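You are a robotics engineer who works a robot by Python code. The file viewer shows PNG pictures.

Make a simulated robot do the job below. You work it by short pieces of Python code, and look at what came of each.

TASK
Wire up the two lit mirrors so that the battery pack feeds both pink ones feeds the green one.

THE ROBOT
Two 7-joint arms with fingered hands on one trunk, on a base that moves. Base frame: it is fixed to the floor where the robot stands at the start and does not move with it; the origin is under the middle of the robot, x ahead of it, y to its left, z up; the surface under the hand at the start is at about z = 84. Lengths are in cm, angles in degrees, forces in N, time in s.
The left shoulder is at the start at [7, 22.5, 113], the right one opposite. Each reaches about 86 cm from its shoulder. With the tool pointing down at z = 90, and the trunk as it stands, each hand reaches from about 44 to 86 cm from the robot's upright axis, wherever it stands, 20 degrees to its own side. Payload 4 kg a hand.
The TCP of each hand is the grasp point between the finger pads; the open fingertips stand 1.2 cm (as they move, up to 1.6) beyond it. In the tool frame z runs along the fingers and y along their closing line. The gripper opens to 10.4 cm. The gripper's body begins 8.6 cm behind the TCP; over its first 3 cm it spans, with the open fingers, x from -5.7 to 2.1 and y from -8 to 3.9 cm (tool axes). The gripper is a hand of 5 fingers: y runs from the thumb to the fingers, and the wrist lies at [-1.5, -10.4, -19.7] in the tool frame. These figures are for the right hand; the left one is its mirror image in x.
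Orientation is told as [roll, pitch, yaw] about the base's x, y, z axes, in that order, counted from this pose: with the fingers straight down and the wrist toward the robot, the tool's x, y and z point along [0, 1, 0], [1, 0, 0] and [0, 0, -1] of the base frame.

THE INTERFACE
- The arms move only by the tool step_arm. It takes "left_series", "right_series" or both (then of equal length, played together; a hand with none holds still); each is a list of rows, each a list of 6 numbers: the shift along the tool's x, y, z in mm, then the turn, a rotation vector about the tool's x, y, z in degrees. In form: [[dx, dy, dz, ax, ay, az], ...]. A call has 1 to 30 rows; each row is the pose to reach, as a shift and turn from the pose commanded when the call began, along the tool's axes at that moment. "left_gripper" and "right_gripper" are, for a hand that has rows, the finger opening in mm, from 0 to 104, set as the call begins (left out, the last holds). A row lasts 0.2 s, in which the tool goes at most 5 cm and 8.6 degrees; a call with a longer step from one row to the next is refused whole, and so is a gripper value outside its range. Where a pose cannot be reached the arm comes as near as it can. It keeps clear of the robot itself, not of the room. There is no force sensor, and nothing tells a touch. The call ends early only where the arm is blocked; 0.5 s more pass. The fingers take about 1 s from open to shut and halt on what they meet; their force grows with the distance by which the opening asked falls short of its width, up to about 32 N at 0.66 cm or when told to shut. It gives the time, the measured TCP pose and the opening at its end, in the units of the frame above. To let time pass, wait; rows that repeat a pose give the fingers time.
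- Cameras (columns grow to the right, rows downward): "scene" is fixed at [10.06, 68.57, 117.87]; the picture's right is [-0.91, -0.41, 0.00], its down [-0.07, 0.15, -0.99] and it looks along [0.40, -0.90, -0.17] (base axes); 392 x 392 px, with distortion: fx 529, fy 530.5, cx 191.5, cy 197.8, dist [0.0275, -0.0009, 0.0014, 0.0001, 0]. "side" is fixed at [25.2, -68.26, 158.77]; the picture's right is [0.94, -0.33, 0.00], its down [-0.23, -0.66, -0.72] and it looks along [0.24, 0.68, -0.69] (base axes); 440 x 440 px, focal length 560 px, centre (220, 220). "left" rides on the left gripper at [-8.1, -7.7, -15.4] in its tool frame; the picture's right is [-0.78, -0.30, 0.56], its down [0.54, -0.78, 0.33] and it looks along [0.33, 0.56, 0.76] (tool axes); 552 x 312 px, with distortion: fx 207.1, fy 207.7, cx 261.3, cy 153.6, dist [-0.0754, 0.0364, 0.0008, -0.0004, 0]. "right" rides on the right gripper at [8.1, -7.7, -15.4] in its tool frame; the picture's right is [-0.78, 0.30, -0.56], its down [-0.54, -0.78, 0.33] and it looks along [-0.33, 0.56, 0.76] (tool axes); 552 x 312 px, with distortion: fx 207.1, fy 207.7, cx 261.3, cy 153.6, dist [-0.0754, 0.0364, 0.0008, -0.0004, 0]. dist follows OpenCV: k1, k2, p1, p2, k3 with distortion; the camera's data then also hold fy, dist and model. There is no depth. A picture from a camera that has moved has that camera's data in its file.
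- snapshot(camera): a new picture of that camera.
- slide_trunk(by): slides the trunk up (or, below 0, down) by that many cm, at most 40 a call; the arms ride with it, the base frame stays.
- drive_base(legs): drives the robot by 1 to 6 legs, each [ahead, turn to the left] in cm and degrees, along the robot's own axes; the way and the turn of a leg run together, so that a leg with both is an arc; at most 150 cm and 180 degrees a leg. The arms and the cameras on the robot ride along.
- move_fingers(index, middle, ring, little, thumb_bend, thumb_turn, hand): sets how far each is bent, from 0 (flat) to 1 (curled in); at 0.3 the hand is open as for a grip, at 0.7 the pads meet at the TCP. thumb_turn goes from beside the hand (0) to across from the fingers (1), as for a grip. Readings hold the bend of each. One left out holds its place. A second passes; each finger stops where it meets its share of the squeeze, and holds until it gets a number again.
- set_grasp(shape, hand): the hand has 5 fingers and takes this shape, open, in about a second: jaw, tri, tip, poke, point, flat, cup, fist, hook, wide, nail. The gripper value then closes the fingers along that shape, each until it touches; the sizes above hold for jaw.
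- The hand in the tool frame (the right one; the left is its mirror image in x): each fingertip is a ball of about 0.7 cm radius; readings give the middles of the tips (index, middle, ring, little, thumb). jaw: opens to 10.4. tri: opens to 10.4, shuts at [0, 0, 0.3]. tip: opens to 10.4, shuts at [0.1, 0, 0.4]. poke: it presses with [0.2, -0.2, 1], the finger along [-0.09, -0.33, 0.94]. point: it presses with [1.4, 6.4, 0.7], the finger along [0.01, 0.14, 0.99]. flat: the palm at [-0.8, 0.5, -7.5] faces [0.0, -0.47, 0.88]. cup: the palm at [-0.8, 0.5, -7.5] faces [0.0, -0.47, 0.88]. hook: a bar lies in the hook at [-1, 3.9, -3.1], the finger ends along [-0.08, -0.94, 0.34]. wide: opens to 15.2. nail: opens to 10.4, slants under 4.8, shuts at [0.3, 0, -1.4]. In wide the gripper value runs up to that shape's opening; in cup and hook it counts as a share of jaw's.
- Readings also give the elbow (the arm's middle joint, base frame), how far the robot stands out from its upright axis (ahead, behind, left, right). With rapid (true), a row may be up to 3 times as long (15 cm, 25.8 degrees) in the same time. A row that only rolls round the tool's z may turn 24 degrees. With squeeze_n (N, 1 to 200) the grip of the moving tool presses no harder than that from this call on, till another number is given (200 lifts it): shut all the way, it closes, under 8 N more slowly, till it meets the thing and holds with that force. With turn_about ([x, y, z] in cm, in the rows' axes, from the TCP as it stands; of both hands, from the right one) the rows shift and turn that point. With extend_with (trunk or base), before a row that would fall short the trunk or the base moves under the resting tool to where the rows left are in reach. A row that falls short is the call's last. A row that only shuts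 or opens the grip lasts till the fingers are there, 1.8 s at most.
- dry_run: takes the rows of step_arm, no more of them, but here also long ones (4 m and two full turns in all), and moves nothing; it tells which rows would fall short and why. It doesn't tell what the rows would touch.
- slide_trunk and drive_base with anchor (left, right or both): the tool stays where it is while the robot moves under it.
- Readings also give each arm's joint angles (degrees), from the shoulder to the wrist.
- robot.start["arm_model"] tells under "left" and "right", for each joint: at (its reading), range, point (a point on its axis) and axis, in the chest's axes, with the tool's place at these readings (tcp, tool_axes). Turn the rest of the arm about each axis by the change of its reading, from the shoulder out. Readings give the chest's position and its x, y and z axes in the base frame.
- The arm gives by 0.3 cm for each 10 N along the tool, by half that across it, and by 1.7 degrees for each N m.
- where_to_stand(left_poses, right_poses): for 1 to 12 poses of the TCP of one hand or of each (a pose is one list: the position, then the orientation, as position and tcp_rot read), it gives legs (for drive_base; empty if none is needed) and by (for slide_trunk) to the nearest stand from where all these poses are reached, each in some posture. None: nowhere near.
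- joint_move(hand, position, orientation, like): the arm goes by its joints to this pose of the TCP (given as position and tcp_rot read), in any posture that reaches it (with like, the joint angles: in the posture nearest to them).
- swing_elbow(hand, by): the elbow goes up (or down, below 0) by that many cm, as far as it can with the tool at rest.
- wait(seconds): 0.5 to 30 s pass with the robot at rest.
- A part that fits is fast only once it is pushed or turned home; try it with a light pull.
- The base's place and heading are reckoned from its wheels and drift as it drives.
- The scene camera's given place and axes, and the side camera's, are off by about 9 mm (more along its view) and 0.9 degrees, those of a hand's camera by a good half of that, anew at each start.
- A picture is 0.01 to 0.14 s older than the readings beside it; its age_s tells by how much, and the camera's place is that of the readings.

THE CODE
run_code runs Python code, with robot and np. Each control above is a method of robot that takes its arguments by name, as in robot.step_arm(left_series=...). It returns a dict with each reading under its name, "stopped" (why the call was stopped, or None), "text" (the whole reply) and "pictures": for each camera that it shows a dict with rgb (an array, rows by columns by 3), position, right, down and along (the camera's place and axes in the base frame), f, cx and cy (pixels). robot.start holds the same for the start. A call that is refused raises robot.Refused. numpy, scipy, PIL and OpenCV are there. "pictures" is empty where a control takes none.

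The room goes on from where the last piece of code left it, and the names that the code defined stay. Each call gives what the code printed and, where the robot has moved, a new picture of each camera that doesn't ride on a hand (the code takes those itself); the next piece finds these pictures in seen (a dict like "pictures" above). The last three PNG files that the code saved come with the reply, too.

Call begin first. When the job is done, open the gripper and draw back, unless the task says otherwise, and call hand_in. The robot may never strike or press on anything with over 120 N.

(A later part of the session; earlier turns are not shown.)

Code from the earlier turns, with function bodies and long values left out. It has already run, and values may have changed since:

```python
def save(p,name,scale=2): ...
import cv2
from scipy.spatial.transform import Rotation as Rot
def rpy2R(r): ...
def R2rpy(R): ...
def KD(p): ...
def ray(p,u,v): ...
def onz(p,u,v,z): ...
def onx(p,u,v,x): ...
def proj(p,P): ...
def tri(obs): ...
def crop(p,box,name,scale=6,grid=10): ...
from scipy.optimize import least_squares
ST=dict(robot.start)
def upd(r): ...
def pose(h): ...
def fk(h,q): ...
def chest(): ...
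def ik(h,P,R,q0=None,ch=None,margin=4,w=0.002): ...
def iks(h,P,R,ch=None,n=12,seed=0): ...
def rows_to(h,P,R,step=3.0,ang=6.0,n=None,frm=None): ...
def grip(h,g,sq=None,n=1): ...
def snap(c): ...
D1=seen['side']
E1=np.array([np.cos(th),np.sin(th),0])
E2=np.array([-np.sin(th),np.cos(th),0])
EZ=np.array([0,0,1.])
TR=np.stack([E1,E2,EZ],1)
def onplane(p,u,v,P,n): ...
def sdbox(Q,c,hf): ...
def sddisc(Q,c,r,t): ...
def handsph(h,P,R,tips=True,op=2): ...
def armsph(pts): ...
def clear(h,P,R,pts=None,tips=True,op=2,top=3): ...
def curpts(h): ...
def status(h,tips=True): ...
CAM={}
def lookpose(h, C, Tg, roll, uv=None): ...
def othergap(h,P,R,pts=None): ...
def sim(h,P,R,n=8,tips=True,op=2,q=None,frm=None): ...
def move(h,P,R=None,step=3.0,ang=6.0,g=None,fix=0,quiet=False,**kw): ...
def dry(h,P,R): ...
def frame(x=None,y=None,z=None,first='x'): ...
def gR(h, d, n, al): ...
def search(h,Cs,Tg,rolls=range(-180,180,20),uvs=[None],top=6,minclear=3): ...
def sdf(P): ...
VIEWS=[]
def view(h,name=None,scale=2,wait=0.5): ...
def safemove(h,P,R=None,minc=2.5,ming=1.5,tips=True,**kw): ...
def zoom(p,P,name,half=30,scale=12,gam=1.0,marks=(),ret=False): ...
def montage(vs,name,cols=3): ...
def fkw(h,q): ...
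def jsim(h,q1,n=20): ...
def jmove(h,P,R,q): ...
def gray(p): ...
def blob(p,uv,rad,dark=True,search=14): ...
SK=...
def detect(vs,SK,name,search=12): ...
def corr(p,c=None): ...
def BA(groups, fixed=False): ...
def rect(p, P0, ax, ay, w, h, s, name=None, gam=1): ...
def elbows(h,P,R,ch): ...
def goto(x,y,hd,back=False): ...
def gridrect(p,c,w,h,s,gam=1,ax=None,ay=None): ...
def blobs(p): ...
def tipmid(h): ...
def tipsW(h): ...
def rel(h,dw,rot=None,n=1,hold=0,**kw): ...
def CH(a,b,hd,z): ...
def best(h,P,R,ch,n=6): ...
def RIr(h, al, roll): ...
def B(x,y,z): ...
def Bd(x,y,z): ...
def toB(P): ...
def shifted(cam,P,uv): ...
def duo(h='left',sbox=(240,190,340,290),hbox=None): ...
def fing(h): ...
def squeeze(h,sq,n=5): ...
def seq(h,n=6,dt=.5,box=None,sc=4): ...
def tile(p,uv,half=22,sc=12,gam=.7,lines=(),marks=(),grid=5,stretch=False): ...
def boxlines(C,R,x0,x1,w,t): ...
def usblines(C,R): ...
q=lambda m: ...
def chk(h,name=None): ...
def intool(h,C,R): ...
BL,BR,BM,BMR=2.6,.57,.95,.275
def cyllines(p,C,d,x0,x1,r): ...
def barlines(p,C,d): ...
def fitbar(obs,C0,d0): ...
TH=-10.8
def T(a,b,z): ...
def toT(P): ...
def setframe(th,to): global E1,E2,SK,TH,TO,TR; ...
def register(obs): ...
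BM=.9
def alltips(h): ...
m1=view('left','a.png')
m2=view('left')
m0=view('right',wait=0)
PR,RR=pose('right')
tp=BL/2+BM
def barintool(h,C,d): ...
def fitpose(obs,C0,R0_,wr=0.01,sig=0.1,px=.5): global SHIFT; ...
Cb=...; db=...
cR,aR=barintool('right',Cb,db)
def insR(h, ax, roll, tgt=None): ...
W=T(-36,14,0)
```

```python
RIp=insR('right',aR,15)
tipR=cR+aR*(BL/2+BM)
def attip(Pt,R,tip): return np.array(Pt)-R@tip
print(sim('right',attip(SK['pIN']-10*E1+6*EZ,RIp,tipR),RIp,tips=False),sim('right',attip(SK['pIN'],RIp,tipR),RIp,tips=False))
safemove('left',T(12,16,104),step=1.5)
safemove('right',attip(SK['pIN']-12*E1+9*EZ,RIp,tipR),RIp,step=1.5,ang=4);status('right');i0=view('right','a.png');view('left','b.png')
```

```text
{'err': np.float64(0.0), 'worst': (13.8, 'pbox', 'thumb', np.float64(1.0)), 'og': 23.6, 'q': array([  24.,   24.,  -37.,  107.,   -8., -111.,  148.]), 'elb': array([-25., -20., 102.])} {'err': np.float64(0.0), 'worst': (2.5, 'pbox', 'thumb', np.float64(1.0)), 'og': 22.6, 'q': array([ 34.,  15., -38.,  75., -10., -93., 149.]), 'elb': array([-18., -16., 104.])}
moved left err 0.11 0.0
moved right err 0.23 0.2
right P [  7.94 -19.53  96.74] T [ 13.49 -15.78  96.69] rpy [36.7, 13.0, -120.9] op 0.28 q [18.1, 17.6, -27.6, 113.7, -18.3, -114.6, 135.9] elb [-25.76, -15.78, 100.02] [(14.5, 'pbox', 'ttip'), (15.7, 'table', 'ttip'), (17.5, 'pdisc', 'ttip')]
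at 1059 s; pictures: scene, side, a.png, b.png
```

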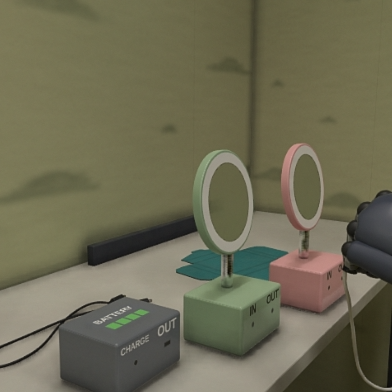

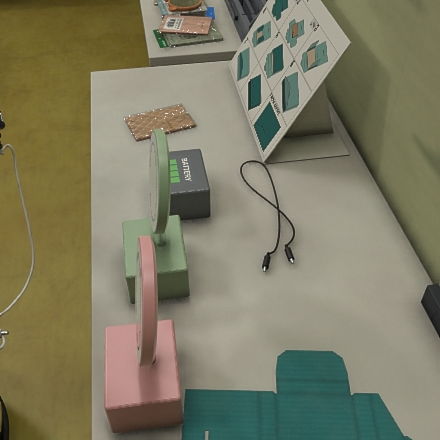

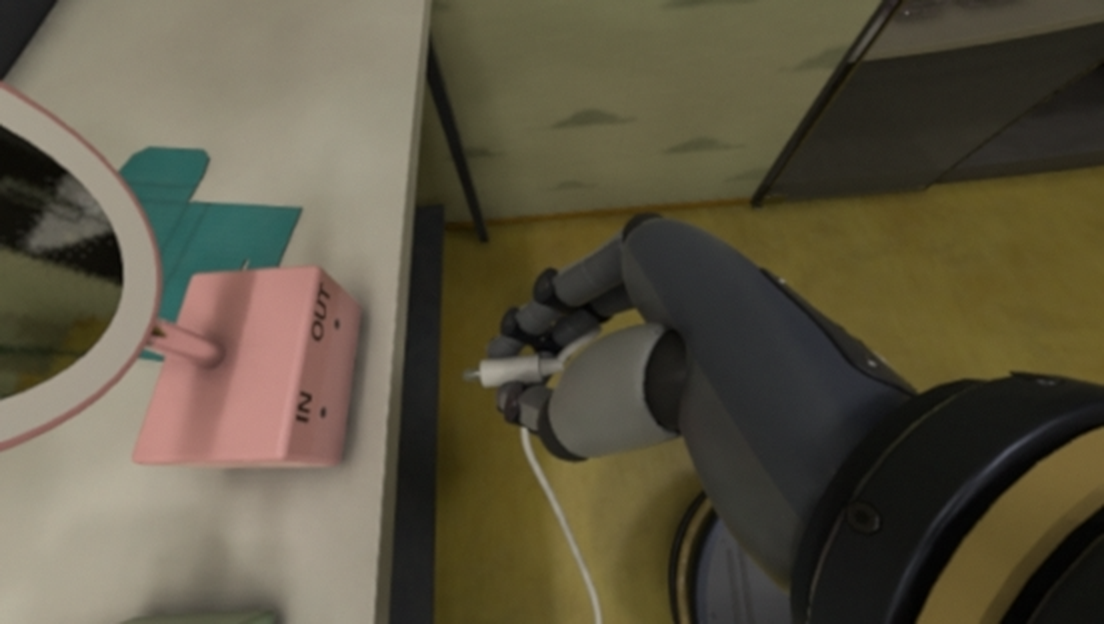

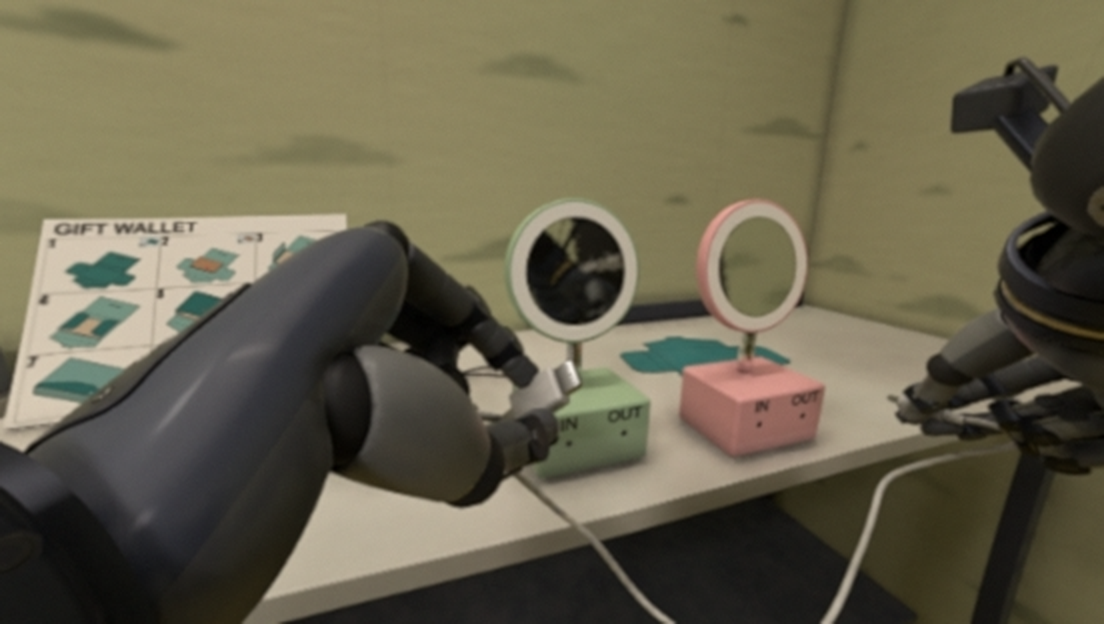

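```python
def bl(p,uv,rad=2,search=3):
    b=blob(p,uv,rad,search=search);return (b[0],b[1])
lv=VIEWS[-1]
ob=[(i0,'pIN',bl(i0,(161.5,206.3))),(i0,'pOUT',bl(i0,(168.8,162))),(lv,'pIN',bl(lv,(379.3,212.3),1.5)),(lv,'pOUT',bl(lv,(401,207.7),1.5)),(lv,'gIN',bl(lv,(284.7,221.7),1.5)),(lv,'gOUT',bl(lv,(312,216.3),1.5))]
register(ob)
RIp=insR('right',aR,15)
safemove('right',attip(SK['pIN']-4*E1+.5*EZ,RIp,tipR),RIp,step=1,ang=4,tips=False,fix=1);status('right');i1=view('right')
o=search('left',[T(10,0,91),T(12,2,90),T(8,-2,90)],SK['pIN'],rolls=range(-30,61,15),uvs=[(430,150),(470,150),(420,230)],top=8)
```

```text
reg [-12.8   -2.46  -1.35   0.02] res 0.52
moved right err 0.22 0.4
right P [ 15.23 -21.68  88.52] T [ 21.76 -15.9   88.5 ] rpy [36.7, 13.0, -122.5] op 0.31 q [23.3, 12.5, -28.2, 87.6, -19.1, -97.0, 142.3] elb [-22.68, -13.87, 100.43] [(4.2, 'table', 'itip'), (5.2, 'pbox', 'ttip'), (9.2, 'pdisc', 'cam')]
25 [ 7.29 -3.57 91.02] (420, 230) 30 [ 24.45 -10.87  95.54] [-27.04 -79.92 -23.88] {'err': np.float64(0.0), 'worst': (3.2, 'gbox', 'ttip', np.float64(1.0)), 'og': 6.2, 'q': array([ 29., -14., -26.,  34.,  -1.,  52.,   8.]), 'elb': array([ -8.,  26., 103.])} (3.6, 'gbox', 'ttip') 43
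32 [ 7.29 -3.57 91.02] (420, 230) 45 [ 23.   -12.26  97.78] [  51.37  -76.75 -102.94] {'err': np.float64(0.0), 'worst': (5.5, 'gbox', 'ttip', np.float64(1.0)), 'og': 3.9, 'q': array([ 28., -11., -31.,  43.,  -7.,  47.,   2.]), 'elb': array([ -7.,  27., 102.])} (6.0, 'gbox', 'ttip') 56
33 [ 4.89 -5.08 90.02] (420, 230) 15 [23.48 -9.16 92.53] [-69.63 -69.01  25.54] {'err': np.float64(0.0), 'worst': (3.7, 'gbox', 'ttip', np.float64(1.0)), 'og': 6.2, 'q': array([ 29., -21., -15.,  22.,   3.,  63.,   8.]), 'elb': array([ -9.,  23., 104.])} (3.6, 'gbox', 'ttip') 37
35 [ 9.68 -2.06 90.02] (420, 230) 45 [ 24.13 -12.27  97.44] [  59.97  -78.15 -118.04] {'err': np.float64(0.0), 'worst': (4.6, 'gbox', 'ttip', np.float64(1.0)), 'og': 5.4, 'q': array([ 38., -12., -36.,  25.,  -4.,  60.,   8.]), 'elb': array([ -3.,  26., 105.])} (4.7, 'table', 'wrist') 57
36 [ 4.89 -5.08 90.02] (420, 230) 30 [ 22.64 -10.21  95.21] [-35.61 -81.91  -8.83] {'err': np.float64(0.0), 'worst': (4.6, 'gbox', 'ttip', np.float64(1.0)), 'og': 4.9, 'q': array([ 24., -18., -20.,  36.,  -3.,  55.,   1.]), 'elb': array([-11.,  25., 102.])} (4.8, 'gbox', 'ttip') 46
38 [ 9.68 -2.06 90.02] (430, 150) 60 [ 25.17 -10.76  97.28] [  65.84  -60.1  -110.09] {'err': np.float64(0.0), 'worst': (4.2, 'gbox', 'ttip', np.float64(1.0)), 'og': 4.9, 'q': array([ 26.,  -8., -30.,  51., -14.,  35.,  -7.]), 'elb': array([ -8.,  29., 101.])} (4.7, 'gbox', 'ttip') 68
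40 [ 4.89 -5.08 90.02] (430, 150) 30 [23.85 -7.62 91.58] [ -5.97 -69.63 -27.73] {'err': np.float64(0.0), 'worst': (3.1, 'gbox', 'itip', np.float64(1.0)), 'og': 5.8, 'q': array([ 15., -22., -10.,  51.,  -9.,  36.,  -8.]), 'elb': array([-16.,  24., 100.])} (3.1, 'gbox', 'itip') 42
41 [ 9.68 -2.06 90.02] (420, 230) 60 [ 22.02 -13.62  99.1 ] [  78.27  -64.23 -136.7 ] {'err': np.float64(0.0), 'worst': (6.2, 'table', 'wrist', np.float64(1.0)), 'og': 2.8, 'q': array([ 36.,  -8., -41.,  37., -10.,  53.,   2.]), 'elb': array([ -4.,  28., 104.])} (6.2, 'table', 'wrist') 71
at 1064 s; pictures: scene, side
```

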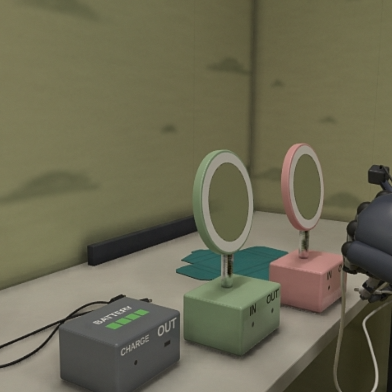

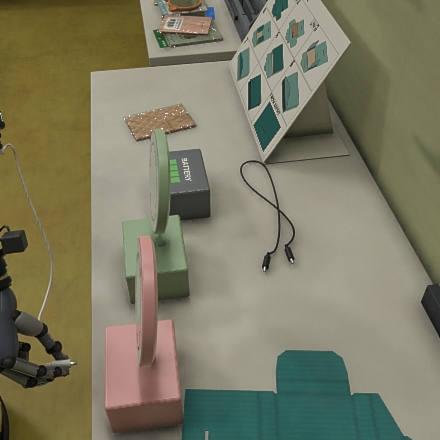

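```python
P,R=lookpose('left',T(8.5,2,91),SK['pIN'],35,(445,205));print(toT(P),clear('left',P,R),sim('left',P,R))
safemove('left',P,R,step=1,ang=3);status('left');j1=view('left','a.png');i1=view('right',wait=0)
def plugnow(h,c,a):
    P,R=pose(h);return P+R@c,R@a
def pair(j,i,sock,h='right',c=None,a=None,name='b.png',hj=32,hi=32,model=True):
    C,d=plugnow(h,cR if c is None else c,aR if a is None else a);mid=(C+d*1.3+SK[sock])/2
    montage([tile(p,proj(corr(p),mid)[0],half=hh,sc=int(700/2/hh),gam=.8,lines=barlines(p,C,d) if model else (),marks=[SK[sock]] if model else ()) for p,hh in ((j,hj),(i,hi))],name,2)
pair(j1,i1,'pIN',hj=35,hi=35)
```

```text
[26.95 -0.16 95.79] [(4.5, 'gbox', 'ttip'), (7.0, 'gdisc', 'itip'), (7.6, 'gstem', 'itip')] {'err': np.float64(0.0), 'worst': (4.5, 'gbox', 'ttip', np.float64(1.0)), 'og': 6.7, 'q': array([ 20., -11., -23.,  52.,  -6.,  43.,   4.]), 'elb': array([-11.,  29., 100.])}
moved left err 0.19 0.1
left P [23.65 -7.61 95.85] T [26.85 -0.32 95.83] rpy [1.5, -79.5, -47.1] op 0.81 q [21.8, -7.3, -32.4, 51.4, 8.5, 42.8, -3.1] elb [-9.79, 30.1, 100.07] [(4.8, 'gbox', 'ttip'), (7.2, 'gdisc', 'itip'), (7.8, 'gstem', 'itip')]
at 1070 s; pictures: scene, side, a.png, b.png
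```

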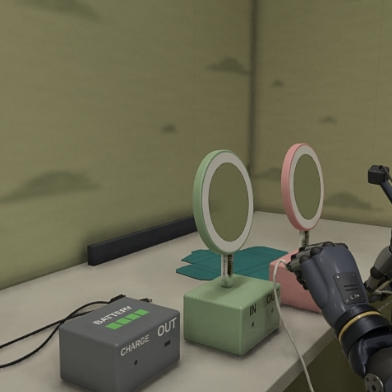

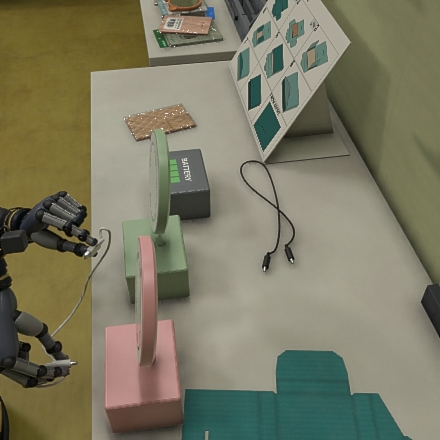

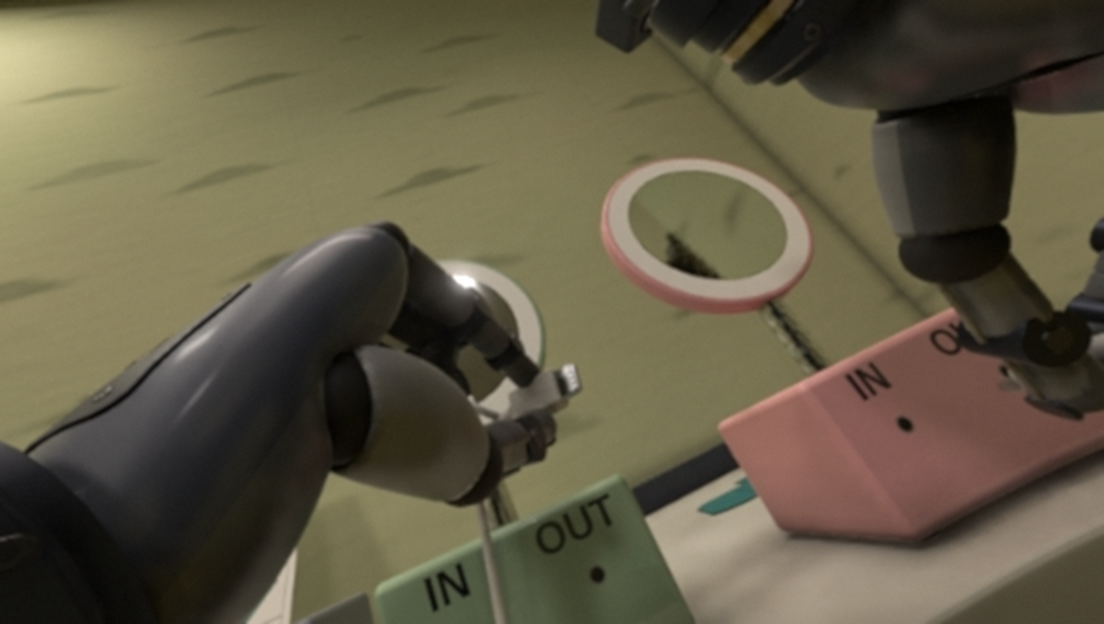

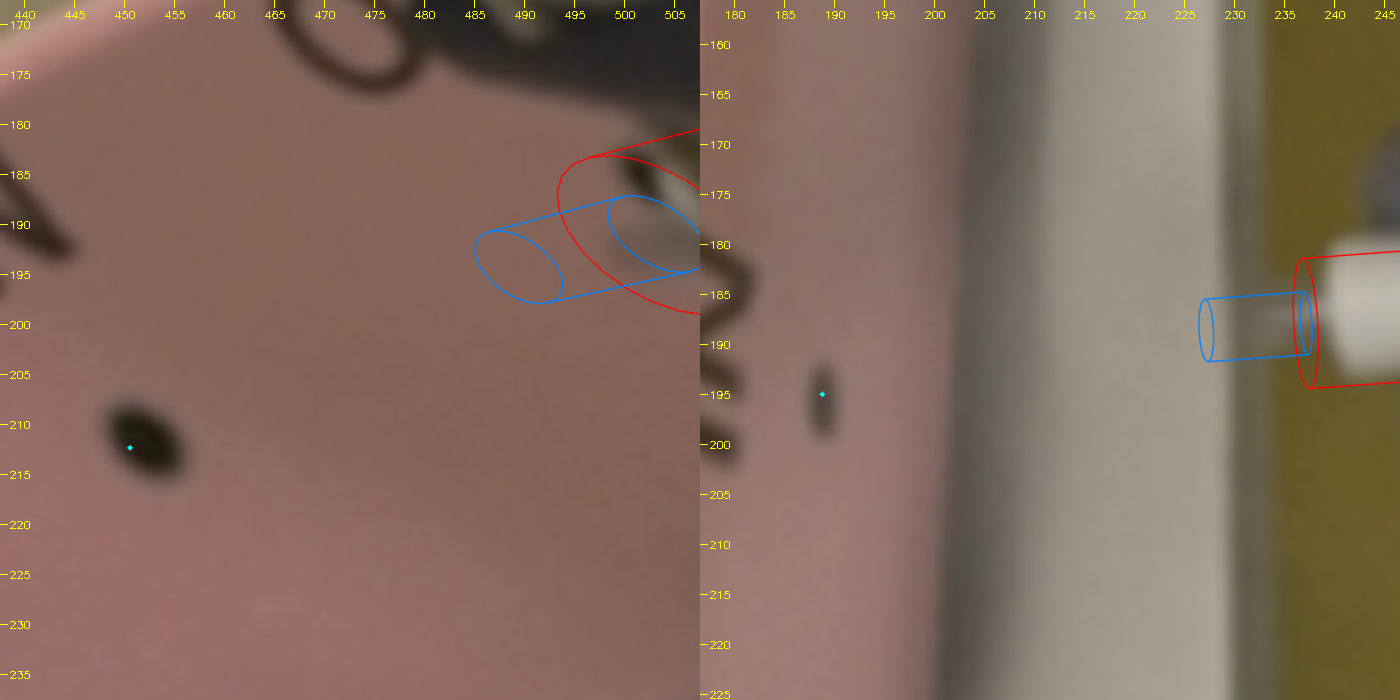

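```python
for h in ['left','right']:
    A=np.array([np.r_[p['R'].T@(p['position']-p['P']),Rot.from_matrix(CAM[h][1].T@p['R'].T@np.stack([p['right'],p['down'],p['along']],1)).as_rotvec(degrees=True)] for p in VIEWS if p['hand']==h])
    print(h,np.median(A,0),A.std(0),A[-3:])
print(pose('right')[0],i1['P'])
montage([tile(j1,(505,190),half=35,sc=10,gam=.7),tile(i1,(245,187),half=35,sc=10,gam=.7)],'a.png',2)
crop(seen['side'],(20,330,130,410),'b.png',10)
```

```text
left [ -8.09  -7.66 -15.4    0.03  -0.03  -0.07] [0.13 0.09 0.1  0.08 0.08 0.07] [[ -8.19  -7.72 -15.22   0.01   0.    -0.07]
 [ -8.23  -7.75 -15.33   0.1   -0.02  -0.09]
 [ -8.27  -7.55 -15.22   0.1   -0.02  -0.09]]
right [  8.12  -7.67 -15.45   0.07   0.07  -0.02] [0.1  0.12 0.08 0.07 0.06 0.06] [[  8.27  -7.59 -15.46   0.04   0.16   0.07]
 [  8.09  -7.64 -15.41   0.09   0.02   0.11]
 [  7.99  -7.67 -15.53   0.09   0.02   0.11]]
[ 15.35 -21.78  88.45] [ 15.35 -21.78  88.45]
at 1070 s; pictures: a.png, b.png
```

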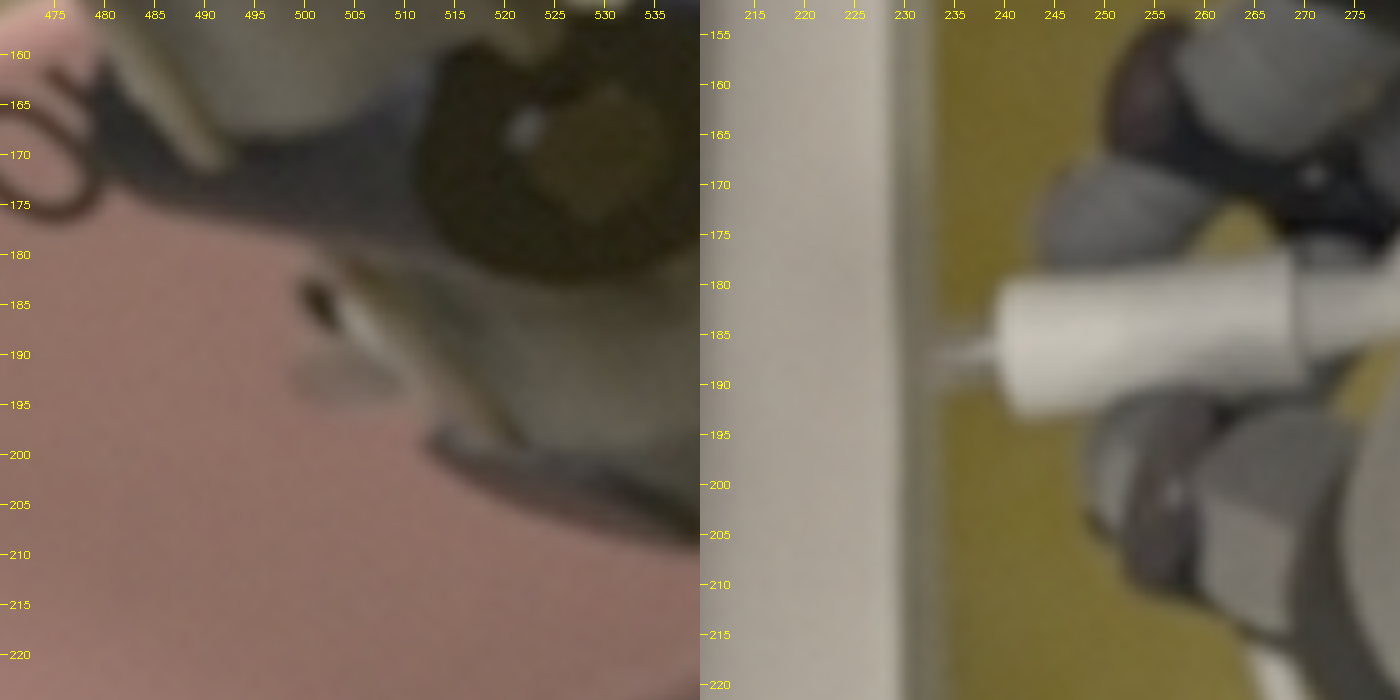

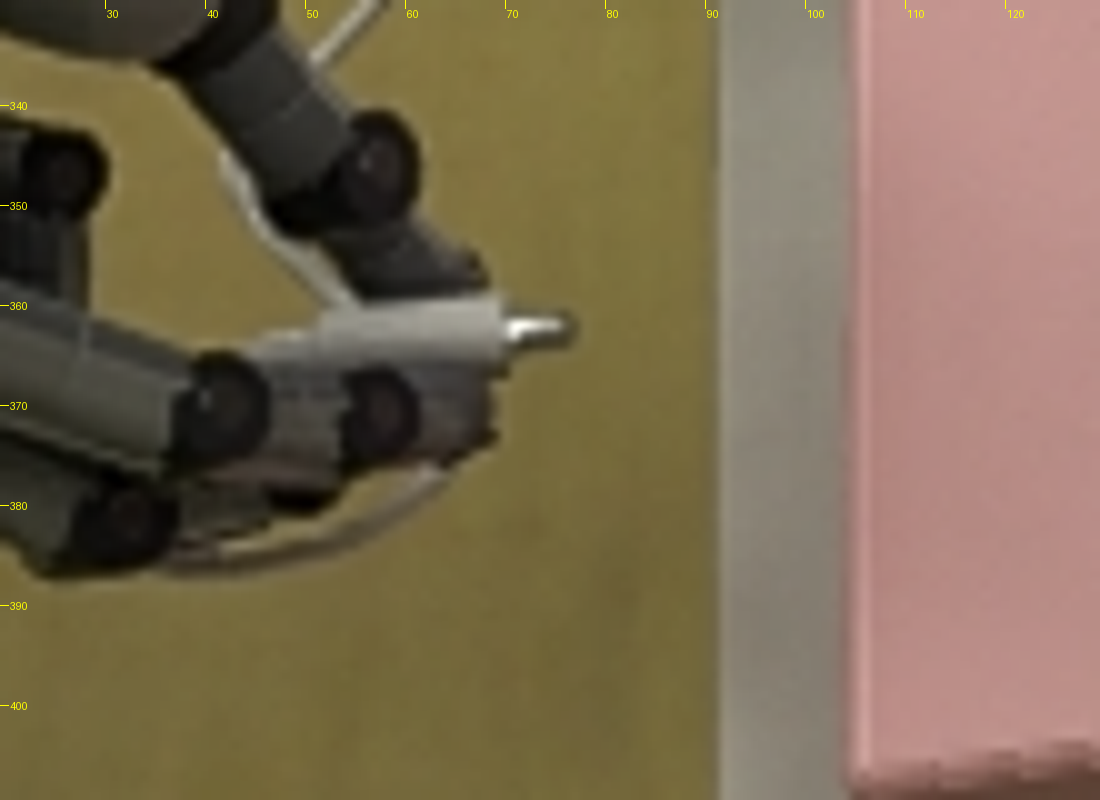

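```python
def gap(obs):
    Tp,e1=tri([(corr(p),*t) for p,t,s in obs]);Sp,e2=tri([(corr(p),*s) for p,t,s in obs])
    d=(Sp-Tp)@TR;print('socket - tip (a,b,z)',d,e1,e2,'socket',toT(Sp));return d
sj=bl(j1,(452,211.7),3.5);si=bl(i1,(188.8,195.7),2.5);print(sj,si)
d=gap([(j1,(498.7,192.3),sj),(i1,(230.7,186.8),si)])
rel('right',TR@(d-[1.0,0,0]),n=4)
i2=view('right');j2=view('left',wait=0);sd=snap('side')
montage([tile(j2,(462,207),half=25,sc=10,gam=.7),tile(i2,(232,187),half=25,sc=10,gam=.7),tile(sd,(100,360),half=25,sc=10,gam=.8)],'a.png',3)
```

```text
(np.float64(452.11523865749956), np.float64(211.6734993874987)) (np.float64(188.83190025408427), np.float64(195.64746346173686))
socket - tip (a,b,z) [ 4.06  0.38 -0.52] [0.07, 0.07] [0.08, 0.08] socket [ 28.2  -15.92  88.09]
at 1072 s; pictures: scene, side, a.png
```

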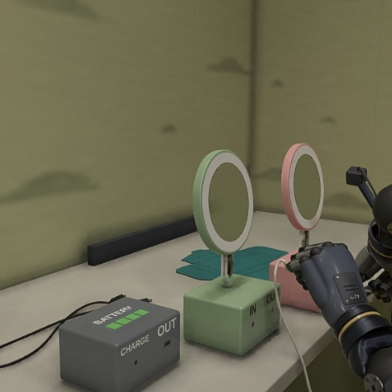

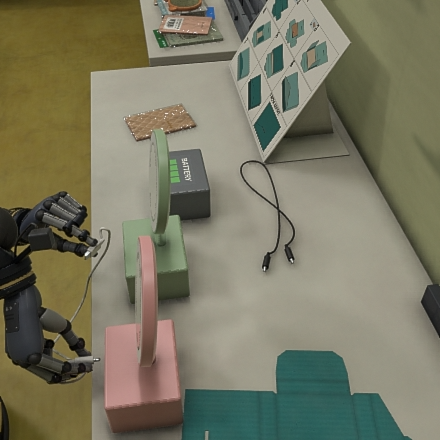

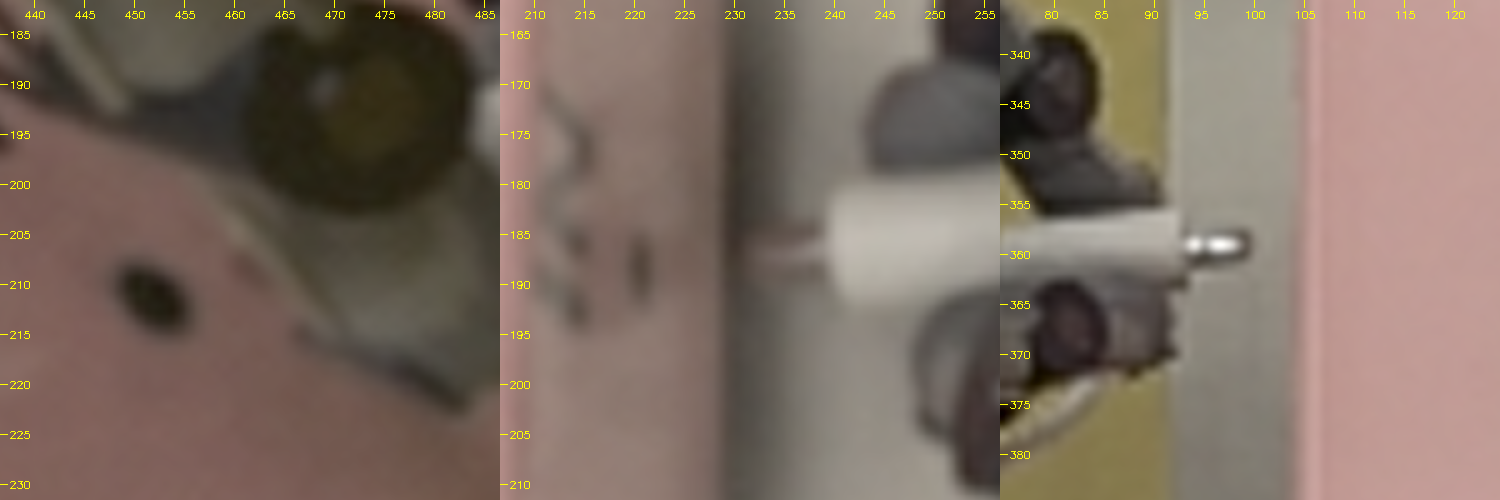

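```python
o=search('left',[T(13,8,89),T(14,6,90),T(12,10,89)],SK['pIN'],rolls=range(20,71,10),uvs=[(450,205),(420,220),(480,200)],top=8,minclear=3.5)
```

```text
-11 [12.52  1.4  90.02] (480, 200) 50 [26.75 -8.28 98.51] [  75.6   -75.7  -131.13] {'err': np.float64(0.0), 'worst': (3.6, 'table', 'wrist', np.float64(1.0)), 'og': 4.7, 'q': array([ 38.,  -5., -41.,  31.,   2.,  60.,   6.]), 'elb': array([ -2.,  29., 105.])} (3.6, 'table', 'wrist') 19
-10 [11.98  3.57 89.02] (480, 200) 50 [26.01 -5.9  98.08] [  84.54  -76.66 -140.33] {'err': np.float64(0.0), 'worst': (3.6, 'table', 'wrist', np.float64(1.0)), 'og': 4.9, 'q': array([ 35.,  -2., -41.,  34.,   2.,  63.,   7.]), 'elb': array([ -3.,  31., 103.])} (3.6, 'table', 'wrist') 20
-10 [11.45  5.74 89.02] (480, 200) 50 [25.39 -3.81 98.11] [  85.1   -76.71 -141.3 ] {'err': np.float64(0.0), 'worst': (4.4, 'table', 'wrist', np.float64(1.0)), 'og': 5.1, 'q': array([ 32.,   2., -41.,  42.,   2.,  61.,   8.]), 'elb': array([ -3.,  33., 102.])} (4.4, 'table', 'wrist') 20
-8 [11.45  5.74 89.02] (450, 205) 50 [24.72 -5.09 97.68] [  77.67  -75.4  -138.04] {'err': np.float64(0.0), 'worst': (4.0, 'table', 'wrist', np.float64(1.0)), 'og': 4.9, 'q': array([ 34.,   2., -44.,  39.,   1.,  61.,  11.]), 'elb': array([ -3.,  33., 103.])} (4.0, 'table', 'wrist') 22
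-2 [12.52  1.4  90.02] (480, 200) 60 [ 25.1   -9.01 100.1 ] [  87.43  -66.45 -143.1 ] {'err': np.float64(0.0), 'worst': (4.7, 'gbox', 'ttip', np.float64(0.2)), 'og': 4.0, 'q': array([ 37.,  -3., -43.,  37.,  -2.,  59.,   1.]), 'elb': array([ -2.,  30., 104.])} (4.7, 'table', 'wrist') 28
-2 [11.98  3.57 89.02] (480, 200) 60 [24.33 -6.55 99.67] [  93.18  -67.01 -148.89] {'err': np.float64(0.0), 'worst': (4.5, 'table', 'wrist', np.float64(1.0)), 'og': 4.4, 'q': array([ 34.,  -0., -42.,  40.,  -2.,  62.,   1.]), 'elb': array([ -3.,  32., 103.])} (4.5, 'table', 'wrist') 28
-2 [11.45  5.74 89.02] (480, 200) 60 [23.71 -4.45 99.7 ] [  93.52  -67.04 -149.64] {'err': np.float64(0.0), 'worst': (5.0, 'gbox', 'ttip', np.float64(0.2)), 'og': 4.6, 'q': array([ 31.,   4., -42.,  47.,  -2.,  60.,   2.]), 'elb': array([ -3.,  35., 102.])} (5.2, 'table', 'wrist') 28
0 [12.52  1.4  90.02] (450, 205) 60 [ 24.51 -10.24  99.45] [  81.27  -65.18 -141.01] {'err': np.float64(0.0), 'worst': (4.5, 'table', 'wrist', np.float64(1.0)), 'og': 3.5, 'q': array([ 39.,  -3., -46.,  35.,  -3.,  59.,   4.]), 'elb': array([ -1.,  30., 105.])} (4.5, 'table', 'wrist') 30
at 1072 s; pictures: none, as the robot has not moved
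```

```python
P,R=lookpose('left',T(13,9,89.5),SK['pIN'],50,(475,200))
safemove('left',P,R,step=1,ang=3);status('left');j2=view('left','b.png');i2=view('right',wait=0);sd=snap('side')
montage([tile(j2,proj(corr(j2),SK['pIN']-.7*E1)[0],half=20,sc=13,gam=.8,stretch=True),tile(i2,(230,187),half=20,sc=13,gam=.8,stretch=True),tile(sd,(100,360),half=20,sc=13,gam=.8)],'a.png',3)
```

```text
moved left err 0.2 0.4
left P [25.98 -5.34 98.15] T [28.62  2.41 98.13] rpy [78.8, -75.7, -136.5] op 0.81 q [36.3, 1.0, -47.2, 36.8, 7.6, 61.1, 6.8] elb [-1.92, 32.11, 103.68] [(3.7, 'table', 'wrist'), (5.2, 'gbox', 'thumb'), (5.5, 'gdisc', 'ttip')]
at 1074 s; pictures: scene, side, b.png, a.png
```

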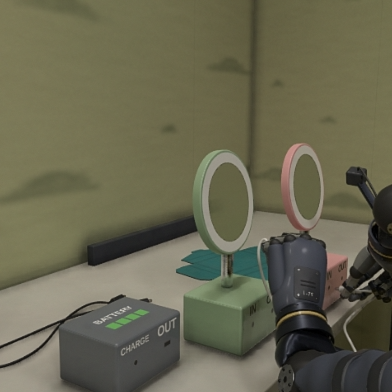

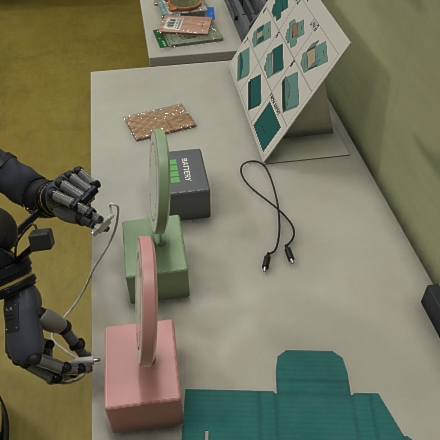

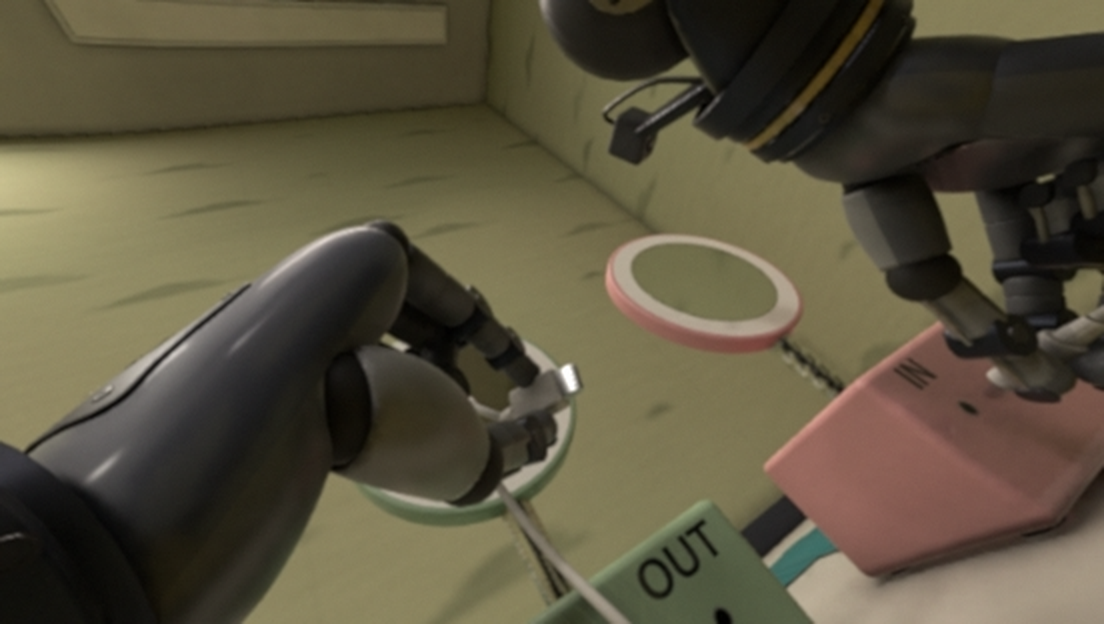

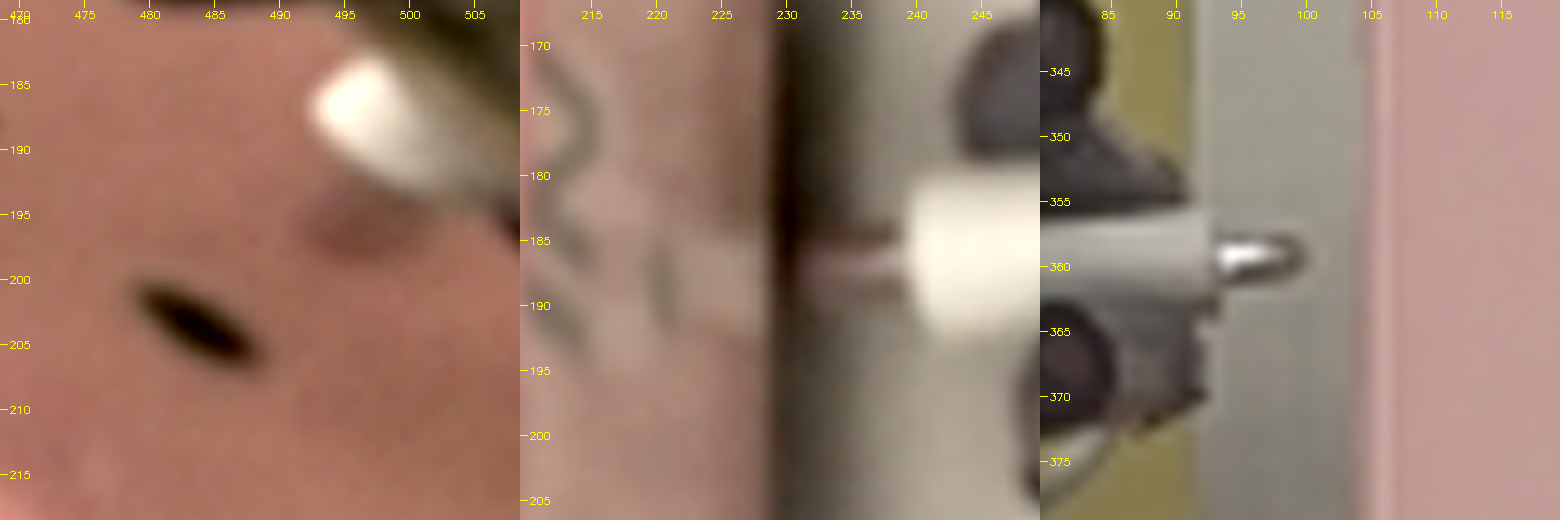

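```python
sj=bl(j2,(483.5,203.7),3.5);si=bl(i2,(220.7,188.6),2.5);print(sj,si)
d=gap([(j2,(495.8,195.4),sj),(i2,(233.5,186.8),si)])
rel('right',TR@(d-[.27+.3,0,0]),n=3)
i3=view('right');j3=view('left',wait=0);sd=snap('side')
montage([tile(j3,(488,200),half=16,sc=16,gam=.8,stretch=True),tile(i3,(233,187),half=16,sc=16,gam=.8,stretch=True),tile(sd,(100,360),half=16,sc=16,gam=.8)],'a.png',3)
```

```text
(np.float64(483.88906882526993), np.float64(203.7194331940443)) (np.float64(221.75101801021944), np.float64(189.6381617569044))
socket - tip (a,b,z) [ 1.13  0.18 -0.06] [0.07, 0.07] [0.03, 0.03] socket [ 28.16 -15.74  87.98]
at 1075 s; pictures: scene, side, a.png
```

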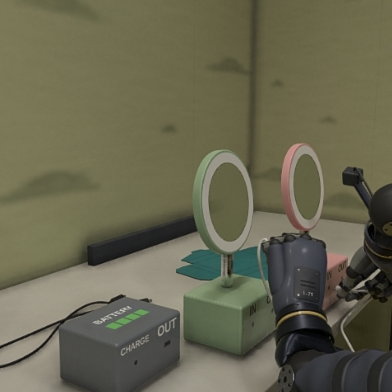

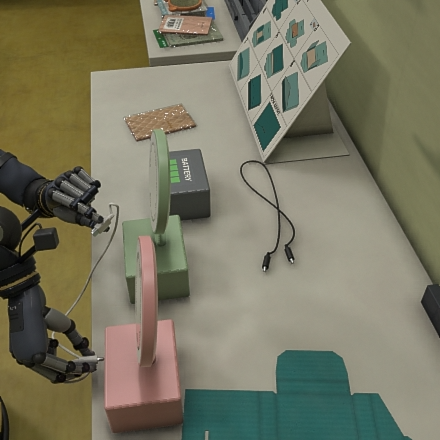

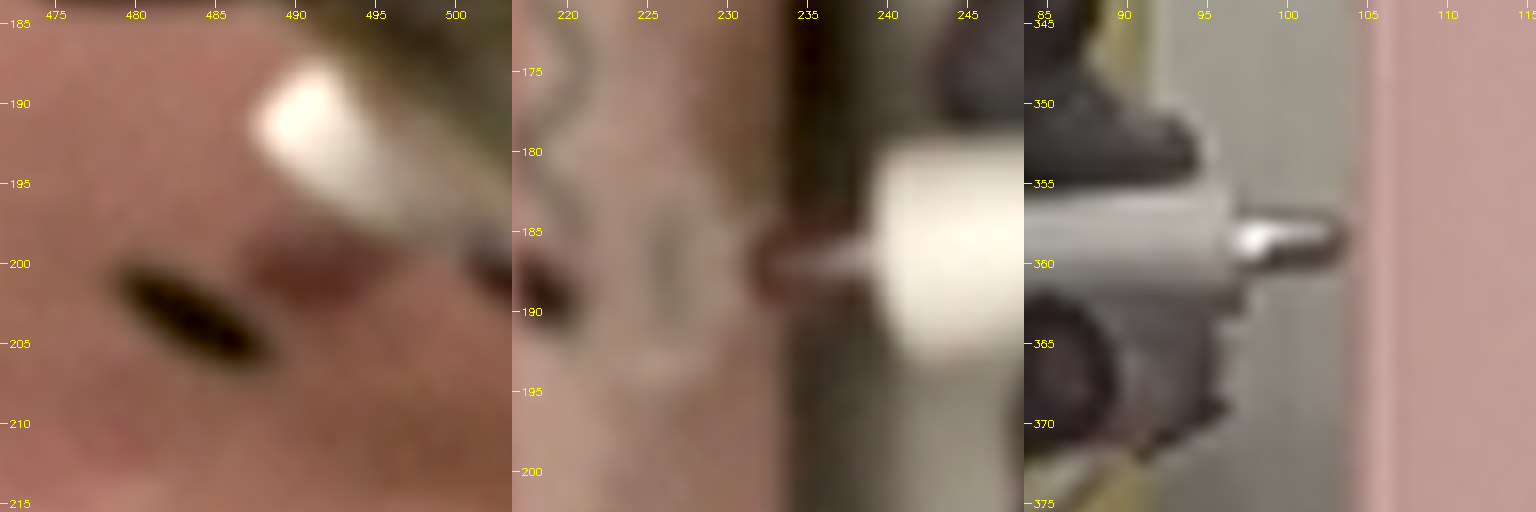

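```python
d=gap([(j3,(490.7,200.2),(483.6,203.3)),(i3,(233.8,186.9),(226.3,187.0))])
SD0=sd
rel('right',TR@(d*[0,1,1]+[.1,0,0]),n=1)
rel('right',E1*0.6,n=4)
def trio(name='a.png',cj=(488,200),ci=(238,187),cs=(103,360),h='right',half=20):
    i=view(h);j=view('left' if h=='right' else 'right',wait=0);sd=snap('side');sc=int(520/2/half)
    montage([tile(j,cj,half=half,sc=sc,gam=.8,stretch=True),tile(i,ci,half=half,sc=sc,gam=.8,stretch=True),tile(sd,cs,half=half,sc=sc,gam=.8)],name,3);return i,j,sd
i4,j4,sd=trio()
```

```text
socket - tip (a,b,z) [ 0.66 -0.03  0.06] [0.06, 0.06] [0.07, 0.07] socket [ 28.29 -15.9   88.  ]
at 1077 s; pictures: scene, side, a.png
```

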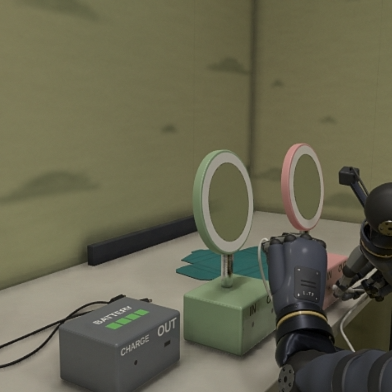

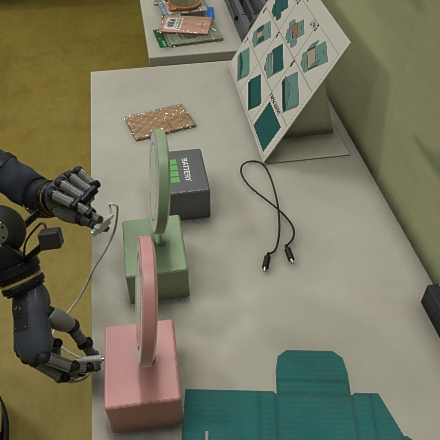

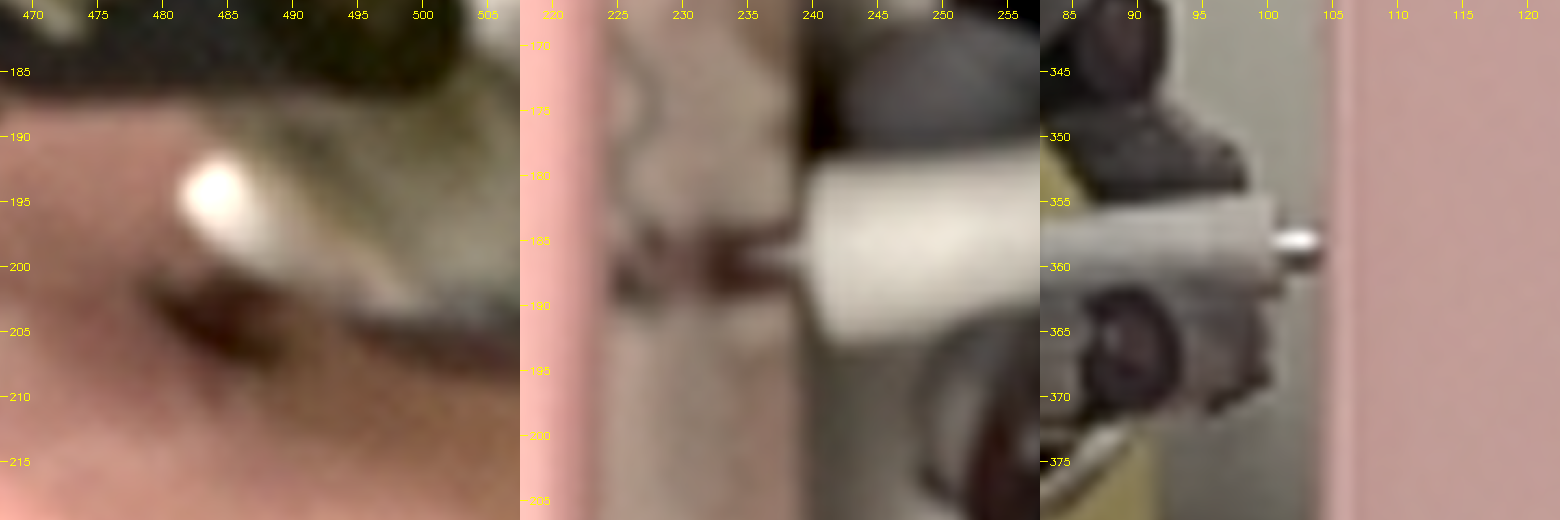

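```python
rel('right',E1*0.4,n=4);i5,j5,sd=trio();fing('right')
def boxshift(a,b,box):
    A=cv2.cvtColor(np.ascontiguousarray(a['rgb'][box[1]:box[3],box[0]:box[2]]).astype(np.uint8),cv2.COLOR_RGB2GRAY).astype(np.float32);Bq=cv2.cvtColor(np.ascontiguousarray(b['rgb'][box[1]:box[3],box[0]:box[2]]).astype(np.uint8),cv2.COLOR_RGB2GRAY).astype(np.float32)
    w=np.eye(2,3,dtype=np.float32);cc,w=cv2.findTransformECC(A,Bq,w,cv2.MOTION_TRANSLATION,(3,100,1e-6),None,3);return w[:,2].round(2)
PB=(130,300,192,395);print('pink shift px',boxshift(SD0,sd,PB),boxshift(D1,sd,PB))
```

```text
op 0.25 [0.91, 1.02, 0.49] [-0.98, 0.56, 0.16] [-0.28, -0.61, 0.17] [0.66, 0.71, 1.0, 1.0, 0.69, 1.0]
pink shift px [0.02 0.15] [0.26 0.02]
at 1079 s; pictures: scene, side, a.png
```

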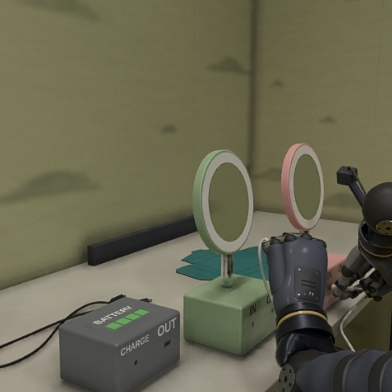

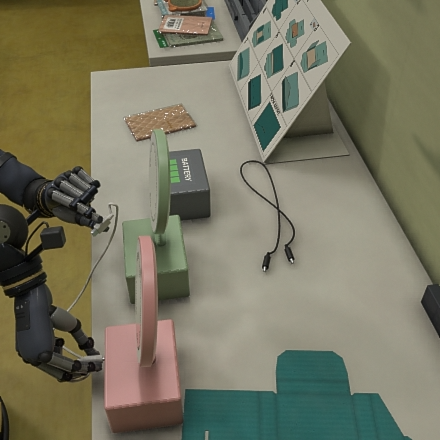

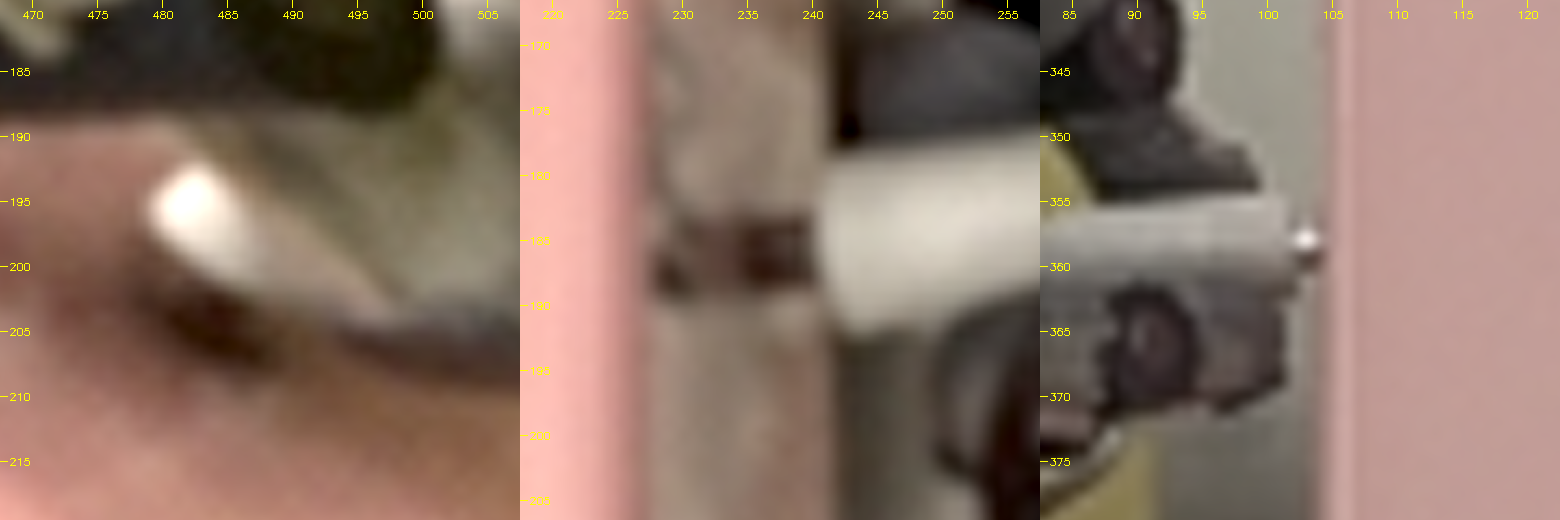

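```python
rel('right',E1*0.3,n=3);i6,j6,sd=trio();fing('right');print('pink shift px',boxshift(SD0,sd,PB))
```

```text
op 0.24 [0.91, 1.02, 0.49] [-0.98, 0.56, 0.16] [-0.3, -0.64, 0.09] [0.66, 0.71, 1.0, 1.0, 0.69, 1.0]
pink shift px [0.03 0.13]
at 1080 s; pictures: scene, side, a.png
```

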